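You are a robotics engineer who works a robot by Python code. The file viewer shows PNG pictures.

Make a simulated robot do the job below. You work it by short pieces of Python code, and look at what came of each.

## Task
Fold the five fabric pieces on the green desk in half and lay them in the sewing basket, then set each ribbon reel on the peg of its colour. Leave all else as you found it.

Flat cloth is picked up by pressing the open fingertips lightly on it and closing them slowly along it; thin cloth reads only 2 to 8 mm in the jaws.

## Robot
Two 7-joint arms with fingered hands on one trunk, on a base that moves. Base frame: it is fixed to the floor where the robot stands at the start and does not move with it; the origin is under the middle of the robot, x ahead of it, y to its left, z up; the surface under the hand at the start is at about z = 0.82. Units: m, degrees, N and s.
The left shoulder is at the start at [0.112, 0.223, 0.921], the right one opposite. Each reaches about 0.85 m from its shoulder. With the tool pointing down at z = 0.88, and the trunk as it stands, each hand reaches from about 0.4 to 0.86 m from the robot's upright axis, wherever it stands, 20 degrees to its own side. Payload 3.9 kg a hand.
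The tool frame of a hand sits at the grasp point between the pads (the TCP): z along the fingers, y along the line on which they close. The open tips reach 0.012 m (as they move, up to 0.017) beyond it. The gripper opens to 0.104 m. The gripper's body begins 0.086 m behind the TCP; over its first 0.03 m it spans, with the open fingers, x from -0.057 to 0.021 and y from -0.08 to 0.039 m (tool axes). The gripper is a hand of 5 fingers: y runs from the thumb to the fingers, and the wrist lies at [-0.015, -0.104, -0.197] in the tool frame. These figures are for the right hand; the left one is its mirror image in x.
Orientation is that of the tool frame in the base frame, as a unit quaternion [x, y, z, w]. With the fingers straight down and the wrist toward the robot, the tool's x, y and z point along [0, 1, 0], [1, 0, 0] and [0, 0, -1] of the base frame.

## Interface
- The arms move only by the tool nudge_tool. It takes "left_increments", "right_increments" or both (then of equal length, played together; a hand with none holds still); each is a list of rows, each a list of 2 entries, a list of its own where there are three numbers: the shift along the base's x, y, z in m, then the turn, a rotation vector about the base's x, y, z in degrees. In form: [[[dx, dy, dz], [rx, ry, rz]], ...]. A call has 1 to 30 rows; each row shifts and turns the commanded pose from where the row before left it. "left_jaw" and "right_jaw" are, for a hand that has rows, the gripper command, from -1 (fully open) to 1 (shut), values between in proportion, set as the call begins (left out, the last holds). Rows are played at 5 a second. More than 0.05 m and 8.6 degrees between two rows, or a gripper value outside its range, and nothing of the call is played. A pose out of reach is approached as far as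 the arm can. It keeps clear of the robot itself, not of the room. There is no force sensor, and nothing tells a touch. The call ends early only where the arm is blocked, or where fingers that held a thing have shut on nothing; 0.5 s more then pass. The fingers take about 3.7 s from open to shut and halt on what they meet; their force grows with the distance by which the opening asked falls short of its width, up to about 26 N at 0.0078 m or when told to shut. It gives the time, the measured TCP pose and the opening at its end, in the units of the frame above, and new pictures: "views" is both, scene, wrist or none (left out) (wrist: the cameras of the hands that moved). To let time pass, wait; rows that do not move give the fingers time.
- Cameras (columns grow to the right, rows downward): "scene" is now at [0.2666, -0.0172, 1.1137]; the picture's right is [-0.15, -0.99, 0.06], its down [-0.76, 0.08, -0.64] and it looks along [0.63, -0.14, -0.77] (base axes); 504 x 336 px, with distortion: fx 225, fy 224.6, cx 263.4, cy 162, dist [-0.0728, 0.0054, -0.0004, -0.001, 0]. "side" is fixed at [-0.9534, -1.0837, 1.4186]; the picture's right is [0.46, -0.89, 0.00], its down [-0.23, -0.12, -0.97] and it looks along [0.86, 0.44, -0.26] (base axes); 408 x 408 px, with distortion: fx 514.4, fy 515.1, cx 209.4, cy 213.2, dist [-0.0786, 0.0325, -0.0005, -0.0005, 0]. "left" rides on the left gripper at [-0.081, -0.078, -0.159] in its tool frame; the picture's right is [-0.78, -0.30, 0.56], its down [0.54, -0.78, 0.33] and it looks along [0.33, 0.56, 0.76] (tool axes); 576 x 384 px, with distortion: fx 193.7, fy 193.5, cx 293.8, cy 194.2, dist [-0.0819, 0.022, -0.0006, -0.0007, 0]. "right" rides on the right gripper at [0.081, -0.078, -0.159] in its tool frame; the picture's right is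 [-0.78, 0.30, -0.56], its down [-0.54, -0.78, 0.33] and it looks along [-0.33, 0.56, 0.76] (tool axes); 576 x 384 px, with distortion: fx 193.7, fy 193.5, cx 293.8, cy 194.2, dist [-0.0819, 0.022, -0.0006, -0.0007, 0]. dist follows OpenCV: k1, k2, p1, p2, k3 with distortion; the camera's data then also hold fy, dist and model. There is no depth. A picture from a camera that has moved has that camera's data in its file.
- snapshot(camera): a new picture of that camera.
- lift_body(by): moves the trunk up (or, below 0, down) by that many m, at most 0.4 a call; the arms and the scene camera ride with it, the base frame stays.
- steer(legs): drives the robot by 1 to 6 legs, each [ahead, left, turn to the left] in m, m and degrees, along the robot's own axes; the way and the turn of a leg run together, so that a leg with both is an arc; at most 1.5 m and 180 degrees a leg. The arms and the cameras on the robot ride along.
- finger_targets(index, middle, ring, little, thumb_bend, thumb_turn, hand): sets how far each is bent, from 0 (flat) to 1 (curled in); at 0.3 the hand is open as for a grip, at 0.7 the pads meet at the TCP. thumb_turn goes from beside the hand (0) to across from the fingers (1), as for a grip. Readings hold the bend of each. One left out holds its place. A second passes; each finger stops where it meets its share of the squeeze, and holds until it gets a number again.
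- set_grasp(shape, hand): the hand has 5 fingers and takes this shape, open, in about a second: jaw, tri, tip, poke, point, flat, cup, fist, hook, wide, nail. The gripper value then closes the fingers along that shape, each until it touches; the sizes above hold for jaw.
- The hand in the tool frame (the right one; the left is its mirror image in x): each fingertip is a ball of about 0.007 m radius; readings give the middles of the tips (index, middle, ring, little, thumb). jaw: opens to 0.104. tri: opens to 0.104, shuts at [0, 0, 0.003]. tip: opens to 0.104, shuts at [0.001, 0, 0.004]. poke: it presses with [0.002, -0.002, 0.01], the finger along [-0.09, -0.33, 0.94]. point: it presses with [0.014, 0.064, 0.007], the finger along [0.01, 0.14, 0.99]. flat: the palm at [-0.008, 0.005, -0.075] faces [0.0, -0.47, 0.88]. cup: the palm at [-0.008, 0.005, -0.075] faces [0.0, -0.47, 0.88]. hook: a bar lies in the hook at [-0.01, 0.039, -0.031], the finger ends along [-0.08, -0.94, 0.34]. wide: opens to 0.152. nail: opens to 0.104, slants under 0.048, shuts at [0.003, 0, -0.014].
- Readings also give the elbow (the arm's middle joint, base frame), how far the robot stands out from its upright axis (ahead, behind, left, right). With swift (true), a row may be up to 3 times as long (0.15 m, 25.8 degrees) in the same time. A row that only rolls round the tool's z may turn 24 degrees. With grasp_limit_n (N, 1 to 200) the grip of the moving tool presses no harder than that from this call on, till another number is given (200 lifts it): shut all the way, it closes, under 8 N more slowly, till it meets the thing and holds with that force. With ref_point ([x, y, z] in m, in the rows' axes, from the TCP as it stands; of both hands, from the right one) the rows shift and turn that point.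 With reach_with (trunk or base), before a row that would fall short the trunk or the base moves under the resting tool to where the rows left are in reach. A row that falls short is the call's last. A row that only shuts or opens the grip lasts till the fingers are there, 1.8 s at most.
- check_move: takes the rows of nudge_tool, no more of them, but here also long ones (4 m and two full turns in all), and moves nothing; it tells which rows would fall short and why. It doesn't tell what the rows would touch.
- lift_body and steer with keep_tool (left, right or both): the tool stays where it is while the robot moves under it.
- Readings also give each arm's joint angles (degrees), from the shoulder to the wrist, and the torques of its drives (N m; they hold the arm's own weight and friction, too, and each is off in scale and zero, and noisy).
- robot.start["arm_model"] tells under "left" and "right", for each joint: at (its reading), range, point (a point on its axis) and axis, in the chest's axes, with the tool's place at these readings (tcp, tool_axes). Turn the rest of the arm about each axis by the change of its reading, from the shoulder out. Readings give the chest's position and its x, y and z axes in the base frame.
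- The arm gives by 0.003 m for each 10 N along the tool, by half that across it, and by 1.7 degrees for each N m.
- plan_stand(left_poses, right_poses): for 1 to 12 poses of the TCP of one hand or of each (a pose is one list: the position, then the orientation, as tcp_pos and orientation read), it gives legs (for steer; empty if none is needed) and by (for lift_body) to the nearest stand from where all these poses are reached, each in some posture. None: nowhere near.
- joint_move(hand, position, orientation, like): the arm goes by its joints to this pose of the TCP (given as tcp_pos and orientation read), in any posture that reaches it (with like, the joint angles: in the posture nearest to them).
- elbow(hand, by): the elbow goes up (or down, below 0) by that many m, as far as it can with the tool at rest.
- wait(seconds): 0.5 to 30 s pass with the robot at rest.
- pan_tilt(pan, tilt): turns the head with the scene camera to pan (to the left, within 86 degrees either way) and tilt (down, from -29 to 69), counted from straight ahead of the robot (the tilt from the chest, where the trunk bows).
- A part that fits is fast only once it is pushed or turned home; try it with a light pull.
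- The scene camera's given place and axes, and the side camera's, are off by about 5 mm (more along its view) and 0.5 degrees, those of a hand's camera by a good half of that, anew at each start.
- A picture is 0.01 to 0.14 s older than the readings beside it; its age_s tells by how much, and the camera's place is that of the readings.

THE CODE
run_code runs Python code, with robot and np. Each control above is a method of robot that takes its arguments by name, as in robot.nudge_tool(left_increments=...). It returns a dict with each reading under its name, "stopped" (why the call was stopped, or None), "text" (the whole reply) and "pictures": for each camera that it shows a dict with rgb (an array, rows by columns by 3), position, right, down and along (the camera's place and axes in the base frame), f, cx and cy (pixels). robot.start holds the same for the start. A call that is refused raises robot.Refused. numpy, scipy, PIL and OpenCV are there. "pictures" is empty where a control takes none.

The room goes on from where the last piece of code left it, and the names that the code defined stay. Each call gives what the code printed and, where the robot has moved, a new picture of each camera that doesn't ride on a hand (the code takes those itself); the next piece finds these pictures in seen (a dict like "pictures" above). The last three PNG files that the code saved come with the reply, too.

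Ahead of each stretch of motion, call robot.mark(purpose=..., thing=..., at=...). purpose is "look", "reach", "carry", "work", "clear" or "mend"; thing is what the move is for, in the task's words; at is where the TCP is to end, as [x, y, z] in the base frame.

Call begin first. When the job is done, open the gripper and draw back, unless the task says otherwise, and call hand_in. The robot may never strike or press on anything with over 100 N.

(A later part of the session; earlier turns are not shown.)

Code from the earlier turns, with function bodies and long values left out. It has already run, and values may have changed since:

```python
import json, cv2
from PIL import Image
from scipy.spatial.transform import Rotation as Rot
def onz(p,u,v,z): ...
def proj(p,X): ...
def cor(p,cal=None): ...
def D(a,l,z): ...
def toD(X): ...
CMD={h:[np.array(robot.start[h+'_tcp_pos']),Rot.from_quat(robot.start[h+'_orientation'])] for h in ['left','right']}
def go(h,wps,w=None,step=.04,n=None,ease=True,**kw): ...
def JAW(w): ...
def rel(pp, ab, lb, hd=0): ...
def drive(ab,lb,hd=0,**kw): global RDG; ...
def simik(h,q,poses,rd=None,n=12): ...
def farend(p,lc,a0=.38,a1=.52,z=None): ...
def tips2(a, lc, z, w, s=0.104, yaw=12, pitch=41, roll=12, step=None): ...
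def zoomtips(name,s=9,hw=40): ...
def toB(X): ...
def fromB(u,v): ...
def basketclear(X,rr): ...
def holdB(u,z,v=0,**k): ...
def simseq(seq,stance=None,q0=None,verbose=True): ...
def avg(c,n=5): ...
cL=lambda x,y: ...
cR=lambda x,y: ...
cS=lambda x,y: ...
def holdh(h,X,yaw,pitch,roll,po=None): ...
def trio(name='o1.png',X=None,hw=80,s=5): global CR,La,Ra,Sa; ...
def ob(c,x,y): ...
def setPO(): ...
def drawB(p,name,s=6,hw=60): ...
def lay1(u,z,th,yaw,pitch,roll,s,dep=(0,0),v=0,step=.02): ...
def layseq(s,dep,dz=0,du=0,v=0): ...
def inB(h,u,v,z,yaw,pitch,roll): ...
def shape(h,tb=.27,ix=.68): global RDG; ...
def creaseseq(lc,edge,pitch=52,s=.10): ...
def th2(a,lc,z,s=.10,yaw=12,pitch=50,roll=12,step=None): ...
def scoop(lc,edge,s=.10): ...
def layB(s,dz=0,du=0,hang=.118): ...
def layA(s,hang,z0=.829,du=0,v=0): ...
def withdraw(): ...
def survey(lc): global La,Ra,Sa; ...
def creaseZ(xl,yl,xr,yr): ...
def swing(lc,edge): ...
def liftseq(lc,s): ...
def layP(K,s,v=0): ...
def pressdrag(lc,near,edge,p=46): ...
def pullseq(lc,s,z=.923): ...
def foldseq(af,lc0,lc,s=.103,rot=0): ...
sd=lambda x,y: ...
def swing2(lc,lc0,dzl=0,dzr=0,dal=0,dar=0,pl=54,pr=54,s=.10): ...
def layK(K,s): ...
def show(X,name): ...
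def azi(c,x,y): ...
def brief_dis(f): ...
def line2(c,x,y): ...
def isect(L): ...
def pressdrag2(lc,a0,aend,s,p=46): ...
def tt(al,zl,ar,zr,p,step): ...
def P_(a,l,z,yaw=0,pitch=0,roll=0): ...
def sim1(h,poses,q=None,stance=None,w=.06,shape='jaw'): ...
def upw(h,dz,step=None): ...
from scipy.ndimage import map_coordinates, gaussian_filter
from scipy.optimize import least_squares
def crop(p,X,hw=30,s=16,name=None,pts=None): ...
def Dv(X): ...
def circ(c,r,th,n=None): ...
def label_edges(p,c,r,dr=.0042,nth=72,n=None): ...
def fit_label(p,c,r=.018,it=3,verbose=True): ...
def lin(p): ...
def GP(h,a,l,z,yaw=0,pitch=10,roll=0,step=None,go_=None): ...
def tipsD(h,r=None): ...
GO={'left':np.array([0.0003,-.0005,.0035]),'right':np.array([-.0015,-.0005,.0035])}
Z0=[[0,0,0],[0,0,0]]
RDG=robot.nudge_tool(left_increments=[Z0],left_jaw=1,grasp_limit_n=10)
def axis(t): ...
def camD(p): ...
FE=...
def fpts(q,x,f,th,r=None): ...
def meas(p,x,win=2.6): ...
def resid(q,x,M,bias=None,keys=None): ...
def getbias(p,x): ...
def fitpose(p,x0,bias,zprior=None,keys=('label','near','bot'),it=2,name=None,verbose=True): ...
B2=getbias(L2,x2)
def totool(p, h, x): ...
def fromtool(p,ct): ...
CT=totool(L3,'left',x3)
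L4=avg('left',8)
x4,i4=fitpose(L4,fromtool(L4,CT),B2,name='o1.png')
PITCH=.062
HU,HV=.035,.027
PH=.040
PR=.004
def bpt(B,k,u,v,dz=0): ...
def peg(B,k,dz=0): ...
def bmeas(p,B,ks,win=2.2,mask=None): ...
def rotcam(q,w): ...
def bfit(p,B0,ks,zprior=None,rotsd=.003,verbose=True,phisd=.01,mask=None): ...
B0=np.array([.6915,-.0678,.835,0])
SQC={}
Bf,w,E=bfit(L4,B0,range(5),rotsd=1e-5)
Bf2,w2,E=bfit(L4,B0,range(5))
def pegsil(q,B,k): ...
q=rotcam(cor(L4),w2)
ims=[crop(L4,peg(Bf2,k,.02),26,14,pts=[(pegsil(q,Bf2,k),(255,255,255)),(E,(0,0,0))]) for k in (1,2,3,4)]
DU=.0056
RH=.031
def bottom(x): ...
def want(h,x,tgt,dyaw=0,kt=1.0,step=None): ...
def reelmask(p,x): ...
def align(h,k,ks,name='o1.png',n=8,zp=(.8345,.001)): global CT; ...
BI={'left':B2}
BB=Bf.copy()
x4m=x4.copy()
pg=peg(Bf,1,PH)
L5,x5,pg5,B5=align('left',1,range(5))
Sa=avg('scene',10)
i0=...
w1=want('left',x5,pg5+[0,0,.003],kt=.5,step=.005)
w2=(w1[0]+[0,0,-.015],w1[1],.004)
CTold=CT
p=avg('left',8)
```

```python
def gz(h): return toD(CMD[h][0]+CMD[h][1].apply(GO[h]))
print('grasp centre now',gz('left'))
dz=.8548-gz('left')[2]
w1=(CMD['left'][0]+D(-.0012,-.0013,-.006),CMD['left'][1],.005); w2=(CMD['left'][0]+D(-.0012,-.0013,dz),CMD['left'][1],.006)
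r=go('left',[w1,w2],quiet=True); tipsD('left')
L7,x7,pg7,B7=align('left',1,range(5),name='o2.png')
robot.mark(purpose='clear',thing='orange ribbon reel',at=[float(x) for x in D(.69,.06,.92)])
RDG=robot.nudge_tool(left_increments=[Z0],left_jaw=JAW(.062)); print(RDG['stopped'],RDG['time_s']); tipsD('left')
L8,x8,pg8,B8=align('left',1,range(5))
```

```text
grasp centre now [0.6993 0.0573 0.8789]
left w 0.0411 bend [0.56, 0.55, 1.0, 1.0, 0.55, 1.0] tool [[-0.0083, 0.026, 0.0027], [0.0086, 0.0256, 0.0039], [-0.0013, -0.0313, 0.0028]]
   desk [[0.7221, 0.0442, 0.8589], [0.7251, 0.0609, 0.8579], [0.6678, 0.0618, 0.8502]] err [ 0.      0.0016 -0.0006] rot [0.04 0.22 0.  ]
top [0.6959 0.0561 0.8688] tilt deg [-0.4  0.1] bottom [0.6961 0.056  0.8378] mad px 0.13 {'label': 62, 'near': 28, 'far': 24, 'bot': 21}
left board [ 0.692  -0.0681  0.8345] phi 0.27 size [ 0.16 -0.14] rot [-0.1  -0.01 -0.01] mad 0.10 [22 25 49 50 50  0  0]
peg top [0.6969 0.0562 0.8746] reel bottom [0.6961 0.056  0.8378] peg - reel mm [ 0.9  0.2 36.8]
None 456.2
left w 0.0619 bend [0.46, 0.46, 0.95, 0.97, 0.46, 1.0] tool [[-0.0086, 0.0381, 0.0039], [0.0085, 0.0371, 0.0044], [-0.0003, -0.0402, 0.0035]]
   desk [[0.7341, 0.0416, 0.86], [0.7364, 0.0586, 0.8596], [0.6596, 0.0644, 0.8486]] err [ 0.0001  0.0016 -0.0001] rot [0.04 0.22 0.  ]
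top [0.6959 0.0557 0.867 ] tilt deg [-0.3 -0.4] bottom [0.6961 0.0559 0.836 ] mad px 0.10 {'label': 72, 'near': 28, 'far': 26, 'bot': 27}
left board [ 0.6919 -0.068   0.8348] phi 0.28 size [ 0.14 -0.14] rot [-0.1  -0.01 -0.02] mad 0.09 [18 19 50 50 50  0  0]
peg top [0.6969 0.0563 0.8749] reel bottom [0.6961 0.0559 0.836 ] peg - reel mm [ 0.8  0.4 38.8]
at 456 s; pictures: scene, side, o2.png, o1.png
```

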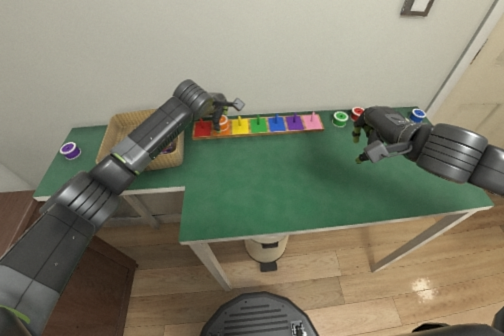

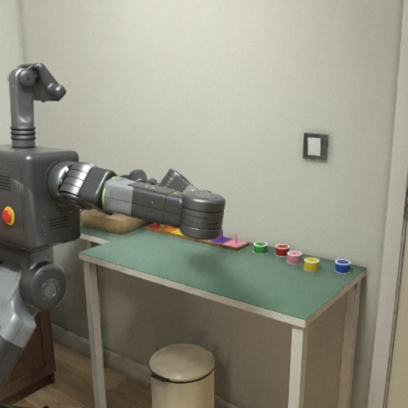

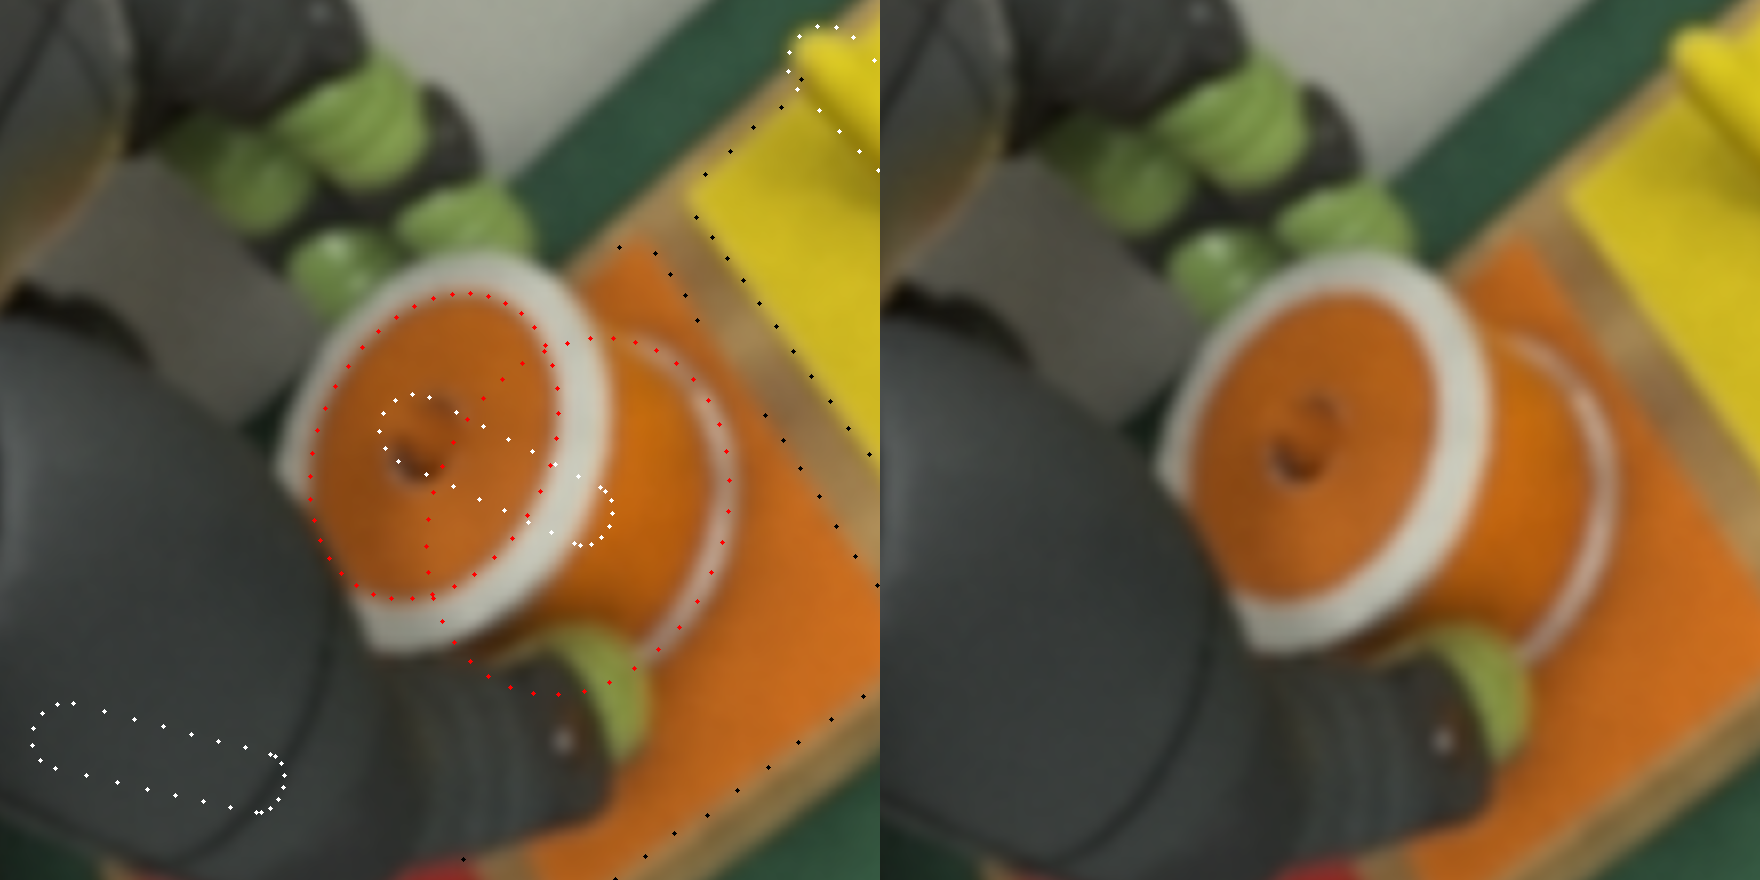

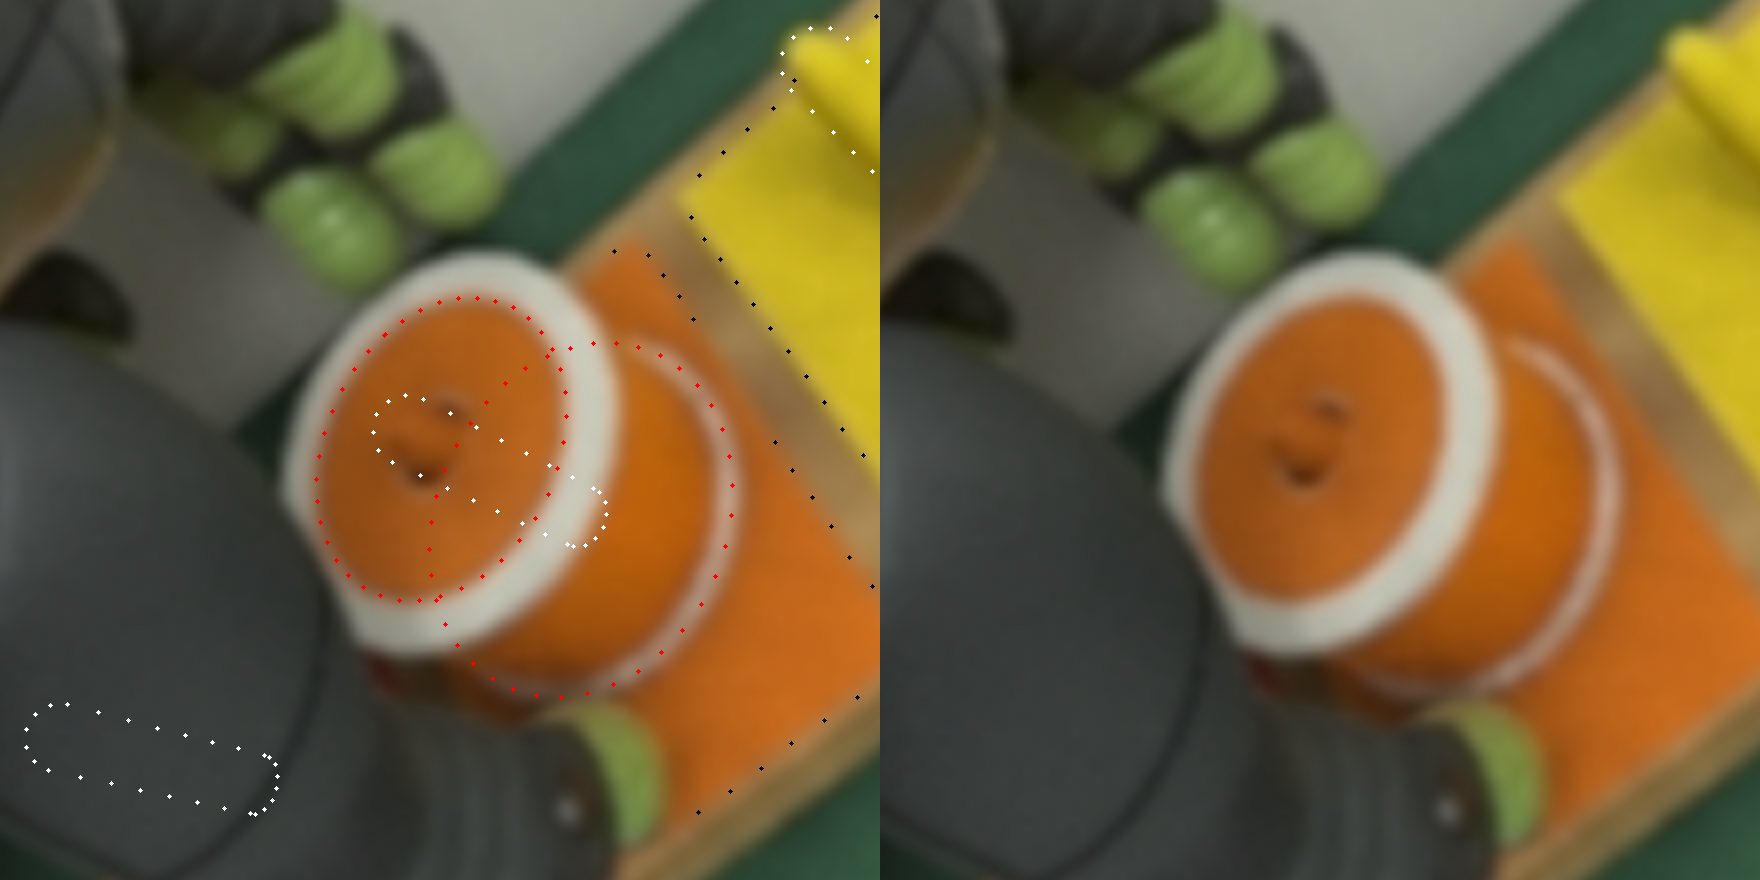

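```python
Sa=avg('scene',8)
cP,rP,E=fit_label(Sa,toD(onz(cor(Sa),68.5,147.5,.852)),.018)
crop(Sa,cP,20,20,name='s0.png',pts=[(E,(255,0,0))])
print(cP)
assert np.hypot(cP[0]-.635,cP[1]-.545)<.02
g=gz('left')
wl=[(CMD['left'][0]+D(-.001,0,.036),CMD['left'][1],.014),GP('left',.675,.11,.93,-9,10,step=.035),GP('left',.64,.40,.94,4,10,step=.045),GP('left',cP[0]-.004,cP[1]-.02,.912,9,10,step=.03),GP('left',cP[0]-.001,cP[1]-.002,.879,10,10,step=.014)]
sim1('left',[w[:2] for w in wl])
robot.mark(purpose='reach',thing='purple ribbon reel',at=[float(x) for x in D(cP[0],cP[1],.842)])
r=go('left',wl,quiet=True); tipsD('left')
L1=avg('left',8); c1,r1,E=fit_label(L1,[cP[0],cP[1],.8523])
a=crop(L1,c1,70,6,pts=[(E,(255,0,0))]); b=crop(L1,c1,30,14)
Image.fromarray(np.hstack([a,b])).save('o1.png')
```

```text
scene centre [0.633  0.5408 0.852 ] r 0.0179 rms 0.59 72
[0.633  0.5408 0.852 ]
l [0.697 0.056 0.894] q [65, 14, -55, 69, 29, -65, 34] e0.000 el [0.34, 0.28, 1.01] lamp 0.44 wall 0.013 bask 0.096
l [0.675 0.11  0.934] q [65, 24, -51, 82, 32, -71, 35] e0.000 el [0.32, 0.33, 1.02] lamp 0.39 wall 0.037 bask 0.074
l [0.64  0.4   0.944] q [56, 54, -39, 85, 49, -62, 24] e0.000 el [0.22, 0.48, 1.04] lamp 0.27 wall 0.075 bask 0.047
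l [0.629 0.52  0.916] q [52, 60, -36, 71, 58, -53, 11] e0.000 el [0.19, 0.5, 1.05] lamp 0.26 wall 0.086 bask 0.103
l [0.632 0.538 0.883] q [51, 58, -36, 65, 59, -48, 8] e0.000 el [0.19, 0.49, 1.04] lamp 0.27 wall 0.083 bask 0.115
left w 0.0619 bend [0.46, 0.46, 0.95, 0.96, 0.46, 1.0] tool [[-0.0086, 0.0381, 0.0039], [0.0085, 0.0371, 0.0044], [-0.0003, -0.0402, 0.0035]]
   desk [[0.6718, 0.538, 0.885], [0.668, 0.5547, 0.8843], [0.5943, 0.5329, 0.872]] err [ 0.0008  0.0014 -0.0002] rot [-0.17  0.16 -0.08]
left centre [0.633  0.5394 0.8523] r 0.0184 rms 0.10 72
at 462 s; pictures: scene, side, s0.png, o1.png
```

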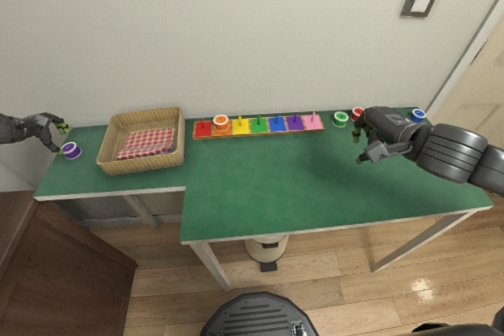

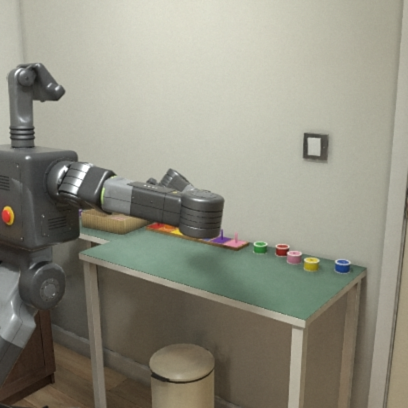

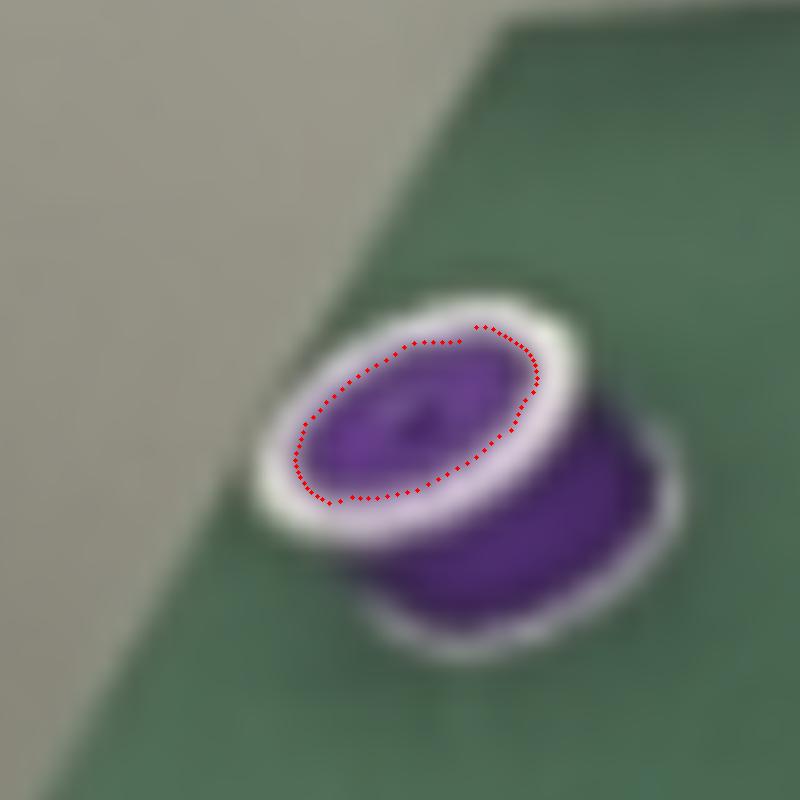

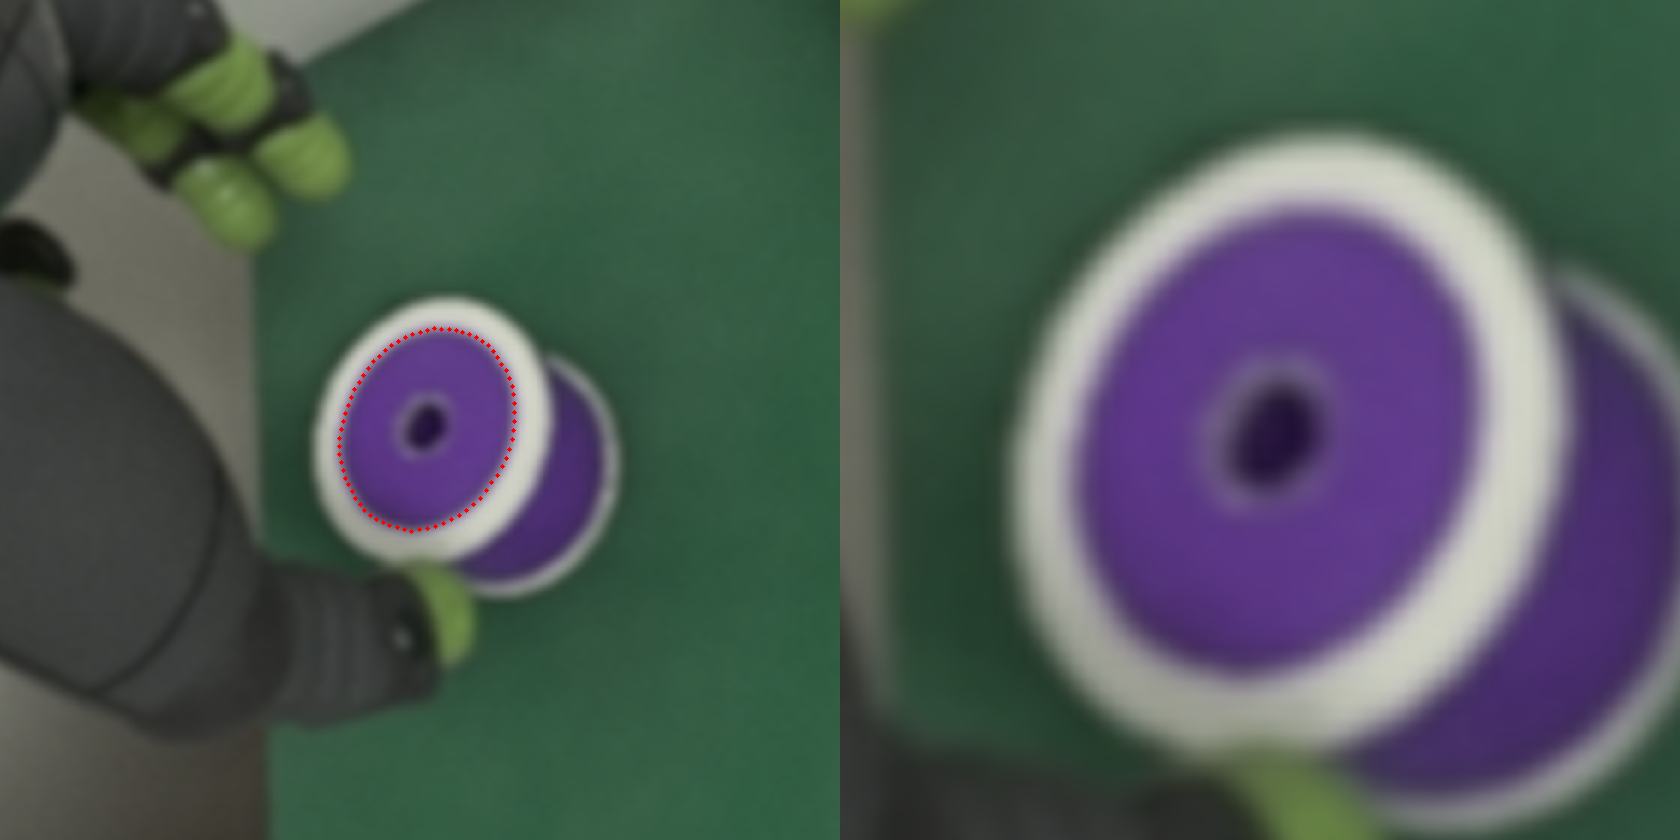

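```python
GO['left']=np.array([0.0003,-.0018,.0035])
def grasp(h,c,yaw,pitch=10,dl=0,da=0,zg=.8385,roll=0):
    global CT,RDG
    r=go(h,[GP(h,c[0]+da,c[1]+dl,.862,yaw,pitch,roll,step=.009),GP(h,c[0]+da,c[1]+dl,zg,yaw,pitch,roll,step=.008)],quiet=True); tipsD(h)
    p2=avg(h,8); c2,r2,E=fit_label(p2,c); x2=np.r_[c2,0,0]; BI[h]=getbias(p2,x2); print({k:round(float(np.nanmedian(v)),2) for k,v in BI[h].items()})
    RDG=robot.nudge_tool(**{h+'_increments':[Z0],h+'_jaw':1},grasp_limit_n=10); print(RDG['stopped'],RDG['time_s']); tipsD(h)
    p3=avg(h,8); x3,i3=fitpose(p3,x2,BI[h],name=''); CT=totool(p3,h,x3)
    Image.fromarray(np.hstack([crop(p2,c2-[0,0,.01],42,10),i3])).save('o1.png')
    return p2,p3,x2,x3
P2,P3,x2,x3=grasp('left',c1,10,dl=-.0012,da=-.0005)
q=sim1('left',[GP('left',.59,.45,.945,5,10)],w=.045,shape='tip')
qr=np.array(RDG['right_joint angles'])
for st in ((.07,-.20,0),(.08,-.16,0),(.07,-.26,0)):
    print(st)
    sim1('left',[GP('left',.66,.15,.945,0,10),GP('left',.698,-.192,.90,-15,10),GP('left',.698,-.192,.855,-15,10)],q=q,stance=st,w=.045,shape='tip')
    sim1('right',[GP('right',.62,-.40,.95,5,10),GP('right',.6975,-.353,.8385,5,10),GP('right',.698,-.068,.855,18,10),GP('right',.681,-.494,.8385,0,10),GP('right',.698,-.254,.855,8,10),GP('right',.6575,-.567,.8385,-5,10),GP('right',.698,-.006,.855,22,10),GP('right',.699,-.655,.8385,-15,10),GP('right',.698,-.129,.855,15,10),GP('right',.72,-.427,.8385,-40,10)],q=qr,stance=st,w=.06,shape='tip')
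```

```text
left w 0.0619 bend [0.46, 0.46, 0.95, 0.96, 0.46, 1.0] tool [[-0.0086, 0.0381, 0.0039], [0.0085, 0.0371, 0.0044], [-0.0003, -0.0402, 0.0035]]
   desk [[0.6731, 0.5372, 0.8448], [0.6692, 0.5539, 0.8441], [0.5956, 0.5321, 0.8318]] err [ 0.0003  0.001  -0.0002] rot [-0.17  0.16 -0.08]
left centre [0.6326 0.539  0.8523] r 0.0183 rms 0.11 61
{'label': 0.12, 'near': 0.27, 'far': -0.04, 'bot': -0.48}
None 465.2
left w 0.0408 bend [0.57, 0.56, 0.98, 0.99, 0.55, 1.0] tool [[-0.0079, 0.0243, 0.0041], [0.0085, 0.0266, 0.0042], [-0.0014, -0.0313, 0.0027]]
   desk [[0.6593, 0.536, 0.8422], [0.6587, 0.5526, 0.8425], [0.604, 0.5329, 0.8341]] err [-0.      0.0015 -0.0002] rot [-0.17  0.16 -0.08]
top [0.6309 0.5384 0.8531] tilt deg [-0.5  0.4] bottom [0.6312 0.5382 0.8221] mad px 0.10 {'label': 60, 'near': 28, 'far': 23, 'bot': 20}
l [0.591 0.45  0.949] q [48, 65, -34, 91, 55, -60, 23] e0.000 el [0.16, 0.51, 1.06] lamp 0.26 wall 0.127 bask 0.066
(0.07, -0.2, 0)
l [0.661 0.15  0.949] q [54, 54, -39, 95, 47, -66, 28] e0.000 el [0.26, 0.28, 1.04] lamp 0.45 wall 0.058 bask 0.062
l [ 0.699 -0.193  0.904] q [63, 13, -56, 80, 26, -70, 38] e0.000 el [0.38, 0.08, 1.0] lamp 0.65 wall 0.023 bask 0.318
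l [ 0.699 -0.193  0.859] q [59, 13, -57, 77, 23, -64, 39] e0.000 el [0.37, 0.08, 0.98] lamp 0.65 wall 0.023 bask 0.297
r [ 0.62  -0.399  0.954] q [67, 49, -61, 111, 41, -73, 52] e0.000 el [0.3, -0.66, 1.06] lamp 1.38 wall 0.097 bask 0.531
r [ 0.697 -0.352  0.842] q [62, 33, -67, 86, 29, -59, 51] e0.000 el [0.34, -0.59, 1.01] lamp 1.31 wall 0.019 bask 0.447
r [ 0.697 -0.067  0.859] q [70, -6, -72, 55, 26, -58, 49] e0.000 el [0.39, -0.37, 1.03] lamp 1.10 wall 0.023 bask 0.215
r [ 0.681 -0.492  0.842] q [59, 50, -64, 89, 37, -51, 47] e0.000 el [0.28, -0.66, 1.04] lamp 1.39 wall 0.035 bask 0.574
r [ 0.698 -0.253  0.859] q [65, 21, -69, 82, 27, -64, 53] e0.000 el [0.38, -0.52, 1.01] lamp 1.25 wall 0.019 bask 0.362
r [ 0.658 -0.565  0.842] q [56, 59, -62, 91, 39, -48, 48] e0.000 el [0.25, -0.7, 1.05] lamp 1.42 wall 0.057 bask 0.637
r [ 0.697 -0.005  0.859] q [73, -18, -72, 38, 29, -50, 43] e0.000 el [0.38, -0.3, 1.05] lamp 1.03 wall 0.024 bask 0.160
r [ 0.699 -0.654  0.842] q [60, 56, -62, 73, 43, -45, 42] e0.000 el [0.27, -0.68, 1.05] lamp 1.41 wall 0.016 bask 0.709
r [ 0.698 -0.128  0.859] q [68, 4, -72, 67, 26, -61, 51] e0.000 el [0.4, -0.43, 1.02] lamp 1.15 wall 0.021 bask 0.261
r [ 0.721 -0.426  0.842] q [64, 23, -64, 72, 14, -86, 82] e0.000 el [0.37, -0.54, 1.01] lamp 1.26 wall -0.001 bask 0.467
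(0.08, -0.16, 0)
l [0.661 0.15  0.949] q [54, 52, -40, 101, 43, -70, 34] e0.000 el [0.28, 0.31, 1.03] lamp 0.41 wall 0.058 bask 0.062
l [ 0.699 -0.193  0.904] q [64, 8, -58, 78, 24, -71, 41] e0.000 el [0.39, 0.09, 1.0] lamp 0.64 wall 0.023 bask 0.318
l [ 0.699 -0.193  0.859] q [60, 8, -60, 75, 21, -66, 42] e0.000 el [0.38, 0.09, 0.98] lamp 0.64 wall 0.023 bask 0.297
r [ 0.62  -0.399  0.954] q [65, 56, -60, 113, 44, -69, 49] e0.000 el [0.28, -0.65, 1.07] lamp 1.37 wall 0.097 bask 0.531
r [ 0.697 -0.352  0.842] q [60, 39, -66, 89, 32, -57, 49] e0.000 el [0.33, -0.58, 1.02] lamp 1.30 wall 0.019 bask 0.447
r [ 0.697 -0.067  0.859] q [68, 2, -72, 67, 26, -61, 50] e0.000 el [0.4, -0.38, 1.02] lamp 1.10 wall 0.023 bask 0.215
r [ 0.681 -0.492  0.842] q [57, 55, -63, 90, 41, -48, 43] e0.000 el [0.27, -0.64, 1.04] lamp 1.37 wall 0.035 bask 0.574
r [ 0.698 -0.253  0.859] q [64, 27, -68, 87, 28, -64, 52] e0.000 el [0.37, -0.52, 1.01] lamp 1.24 wall 0.019 bask 0.362
r [ 0.658 -0.565  0.842] q [54, 64, -62, 90, 44, -44, 43] e0.000 el [0.24, -0.67, 1.06] lamp 1.40 wall 0.057 bask 0.637
r [ 0.697 -0.005  0.859] q [70, -8, -72, 54, 28, -56, 46] e0.000 el [0.4, -0.32, 1.03] lamp 1.05 wall 0.024 bask 0.160
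r [ 0.699 -0.654  0.842] q [59, 59, -60, 70, 49, -42, 36] e0.000 el [0.26, -0.65, 1.06] lamp 1.38 wall 0.016 bask 0.709
r [ 0.698 -0.128  0.859] q [66, 11, -71, 76, 26, -63, 51] e0.000 el [0.4, -0.43, 1.01] lamp 1.15 wall 0.021 bask 0.261
r [ 0.721 -0.426  0.842] q [62, 29, -62, 76, 15, -85, 80] e0.000 el [0.36, -0.53, 1.01] lamp 1.25 wall -0.001 bask 0.467
(0.07, -0.26, 0)
l [0.661 0.15  0.949] q [52, 59, -36, 89, 54, -61, 20] e0.000 el [0.24, 0.24, 1.05] lamp 0.49 wall 0.058 bask 0.062
l [ 0.699 -0.193  0.904] q [61, 21, -53, 85, 30, -68, 34] e0.000 el [0.36, 0.06, 1.0] lamp 0.66 wall 0.023 bask 0.318
l [ 0.699 -0.193  0.859] q [57, 20, -54, 82, 28, -63, 35] e0.000 el [0.35, 0.06, 0.98] lamp 0.66 wall 0.023 bask 0.297
r [ 0.62  -0.399  0.954] q [68, 40, -63, 110, 36, -80, 57] e0.000 el [0.34, -0.68, 1.05] lamp 1.40 wall 0.097 bask 0.531
r [ 0.697 -0.352  0.842] q [63, 25, -69, 83, 26, -63, 55] e0.000 el [0.36, -0.61, 1.01] lamp 1.33 wall 0.019 bask 0.447
r [ 0.697 -0.067  0.859] q [73, -19, -73, 37, 27, -52, 48] e0.000 el [0.38, -0.36, 1.05] lamp 1.08 wall 0.023 bask 0.215
r [ 0.681 -0.492  0.842] q [60, 44, -66, 91, 31, -57, 53] e0.000 el [0.31, -0.7, 1.03] lamp 1.42 wall 0.035 bask 0.574
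r [ 0.698 -0.253  0.859] q [67, 12, -71, 75, 24, -66, 57] e0.000 el [0.39, -0.53, 1.02] lamp 1.26 wall 0.019 bask 0.362
r [ 0.658 -0.565  0.842] q [57, 54, -64, 95, 32, -55, 55] e0.000 el [0.27, -0.74, 1.04] lamp 1.46 wall 0.057 bask 0.637
r [ 0.697 -0.005  0.859] q [81, -39, -39, 0, 9, -37, 30] e0.021 el [0.34, -0.27, 1.12] lamp 0.99 wall 0.024 bask 0.160
r [ 0.699 -0.654  0.842] q [109, 19, -1, -65, 0, 6, -6] e0.000 el [0.39, -0.59, 1.26] lamp 1.32 wall 0.016 bask 0.709
r [ 0.698 -0.128  0.859] q [99, -44, -30, -41, 27, -15, 15] e0.000 el [0.32, -0.25, 1.19] lamp 0.97 wall 0.021 bask 0.261
r [ 0.721 -0.426  0.842] q [89, -38, -64, -53, 32, -29, 59] e0.000 el [0.34, -0.27, 1.15] lamp 0.99 wall -0.001 bask 0.467
at 465 s; pictures: scene, side, o1.png
```

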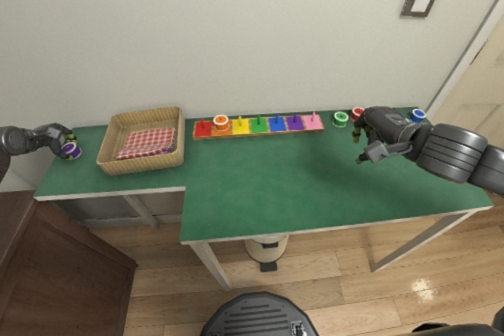

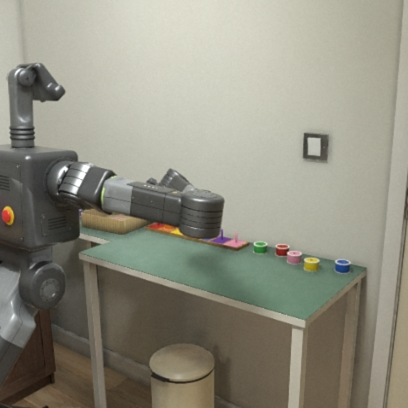

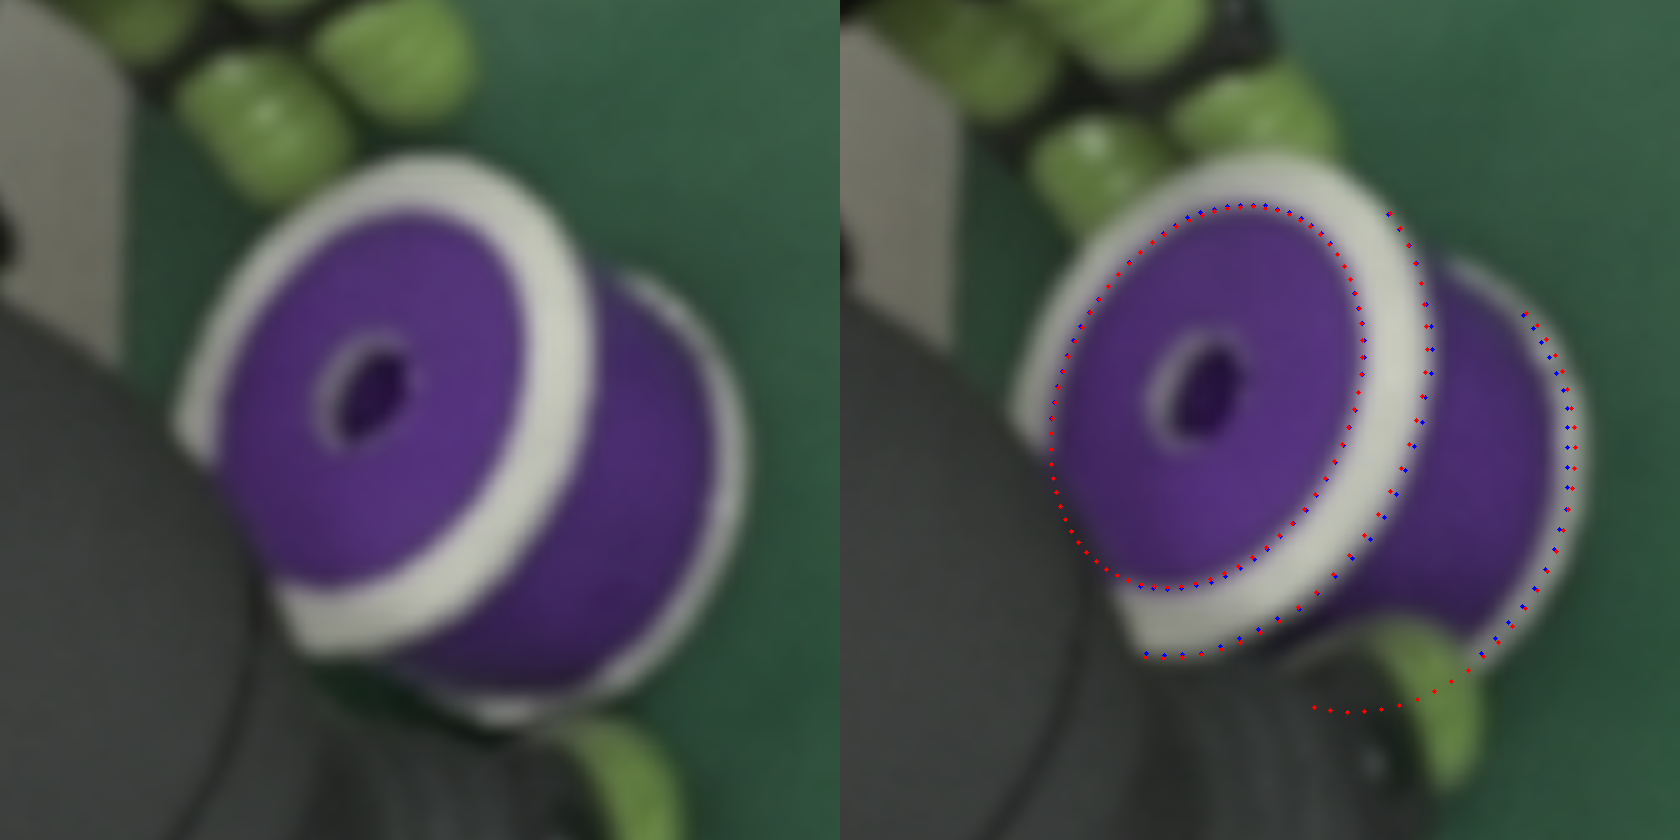

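```python
def ikq(h,q,poses,st):
    out=[]
    for ps in poses:
        q,e,el=simik(h,q,[rel([ps,ps],*st)[0]])[0]; out.append((q.copy(),e))
    return out
for st in ((.08,-.12,6),(.08,-.10,4),(.08,-.14,10),(.08,-.08,0),(.08,-.11,9),(.07,-.10,8)):
    l=ikq('left',q,[GP('left',.66,.15,.945,0,10),GP('left',.698,-.192,.90,-18,10),GP('left',.698,-.192,.855,-18,10)],st)[-1]
    r1=ikq('right',qr,[GP('right',.62,-.40,.95,5,10),GP('right',.698,-.1,.9,18,10),GP('right',.698,.1185,.855,28,10)],st)[-1]
    r2=ikq('right',qr,[GP('right',.62,-.40,.95,5,10),GP('right',.699,-.655,.8385,-15,10)],st)[-1]
    print(st,'L purple',l[0].round(0),'%.3f'%l[1],'R redpeg',r1[0].round(0),'%.3f'%r1[1],'R blue',r2[0].round(0),'%.3f'%r2[1])
Sa=avg('scene',6)
print('pedal',toD(onz(cor(Sa),268,270,.03)),'base front',toD(onz(cor(Sa),256,293,.22)),toD(onz(cor(Sa),256,293,.1)))
```

```text
(0.08, -0.12, 6) L purple [ 63.  -5. -63.  62.  23. -60.  38.] 0.000 R redpeg [ 73. -15. -72.  40.  31. -50.  41.] 0.000 R blue [ 54.  70. -60.  69.  58. -35.  32.] 0.000
(0.08, -0.1, 4) L purple [ 64.  -6. -63.  61.  21. -61.  40.] 0.000 R redpeg [ 72. -14. -73.  43.  32. -50.  41.] 0.000 R blue [ 56.  66. -60.  63.  62. -35.  23.] 0.000
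(0.08, -0.14, 10) L purple [ 64.  -7. -63.  60.  25. -58.  34.] 0.000 R redpeg [ 73. -13. -72.  40.  30. -51.  44.] 0.000 R blue [ 50.  77. -62.  76.  54. -34.  42.] 0.000
(0.08, -0.08, 0) L purple [ 63.  -4. -63.  63.  20. -62.  43.] 0.000 R redpeg [ 72. -16. -73.  42.  34. -49.  37.] 0.000 R blue [ 61.  58. -59.  54.  66. -36.  12.] 0.000
(0.08, -0.11, 9) L purple [ 65. -11. -64.  56.  23. -58.  37.] 0.000 R redpeg [ 71.  -8. -72.  49.  29. -53.  45.] 0.000 R blue [ 52.  75. -61.  70.  61. -32.  32.] 0.000
(0.07, -0.1, 8) L purple [ 66. -12. -63.  52.  23. -56.  36.] 0.000 R redpeg [ 72.  -8. -72.  46.  31. -52.  42.] 0.000 R blue [ 54.  71. -60.  64.  64. -33.  25.] 0.000
pedal [ 0.4084 -0.0887  0.03  ] base front [ 0.2744 -0.0148  0.22  ] [ 0.2906 -0.0142  0.1   ]
at 465 s; pictures: none, as the robot has not moved
```

```python
robot.mark(purpose='carry',thing='purple ribbon reel',at=[float(x) for x in D(.698,-.192,.856)])
r=go('left',[GP('left',.631,.537,.875,10,10,step=.012),GP('left',.622,.50,.925,5,10,step=.025),GP('left',.605,.42,.945,-3,10,step=.035)],quiet=True)
r=drive(.075,-.115,8)
tipsD('left')
RDG=robot.set_grasp(shape='tri',hand='right'); tipsD('right')
L4=avg('left',8); x4=fitpose(L4,fromtool(L4,CT),BI['left']); print('pred',fromtool(L4,CT).round(4)); CT=totool(L4,'left',x4)
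Sa=avg('scene',8); R0=avg('right',8)
Image.fromarray(cv2.resize(R0['rgb'],None,fx=3,fy=3,interpolation=cv2.INTER_CUBIC)).save('l0.png')
REEL={'green':[.6975,-.353],'red':[.720,-.427],'pink':[.681,-.494],'yellow':[.6575,-.567],'blue':[.699,-.655]}
ims=[]
for nm,c in REEL.items():
    try:
        c_,r_,E=fit_label(R0,[*c,.8523]); ims.append(crop(R0,c_,22,8,pts=[(E,(0,255,255))]))
    except Exception as e: print(nm,e)
Image.fromarray(np.hstack(ims)).save('o1.png')
```

```text
base [ 0.0774 -0.1176  8.2   ] None t 469.3
left w 0.0391 bend [0.57, 0.56, 1.0, 1.0, 0.53, 1.0] tool [[-0.0085, 0.0245, 0.0027], [0.008, 0.0255, 0.0039], [0.0001, -0.032, 0.0028]]
   desk [[0.6189, 0.38, 0.9504], [0.6186, 0.3966, 0.9494], [0.5628, 0.3836, 0.9405]] err [0. 0. 0.] rot [0. 0. 0.]
right w 0.101 bend [0.32, 0.34, 0.96, 0.97, 0.33, 0.97] tool [[0.0091, 0.0554, 0.0043], [-0.0084, 0.0541, 0.004], [0.0013, -0.0589, 0.0027]]
   desk [[0.6022, -0.3069, 0.9971], [0.6042, -0.3243, 0.9961], [0.4985, -0.333, 0.9558]] err [-0.0006  0.001   0.0004] rot [-0.15 -0.01 -0.11]
top [0.5894 0.3865 0.9593] tilt deg [-1.6  0.2] bottom [0.5903 0.3864 0.9284] mad px 0.10 {'label': 60, 'near': 28, 'far': 23, 'bot': 21}
pred [ 0.5902  0.3865  0.9596 -0.0117  0.0056]
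right centre [ 0.6963 -0.3556  0.8523] r 0.0188 rms 0.29 72
right centre [ 0.7184 -0.4299  0.8523] r 0.0184 rms 0.30 35
right centre [ 0.6813 -0.4918  0.8523] r 0.0197 rms 1.40 37
right centre [ 0.6534 -0.57    0.8523] r 0.0187 rms 0.45 72
right centre [ 0.6993 -0.6573  0.8523] r 0.0201 rms 1.74 48
at 470 s; pictures: scene, side, l0.png, o1.png
```

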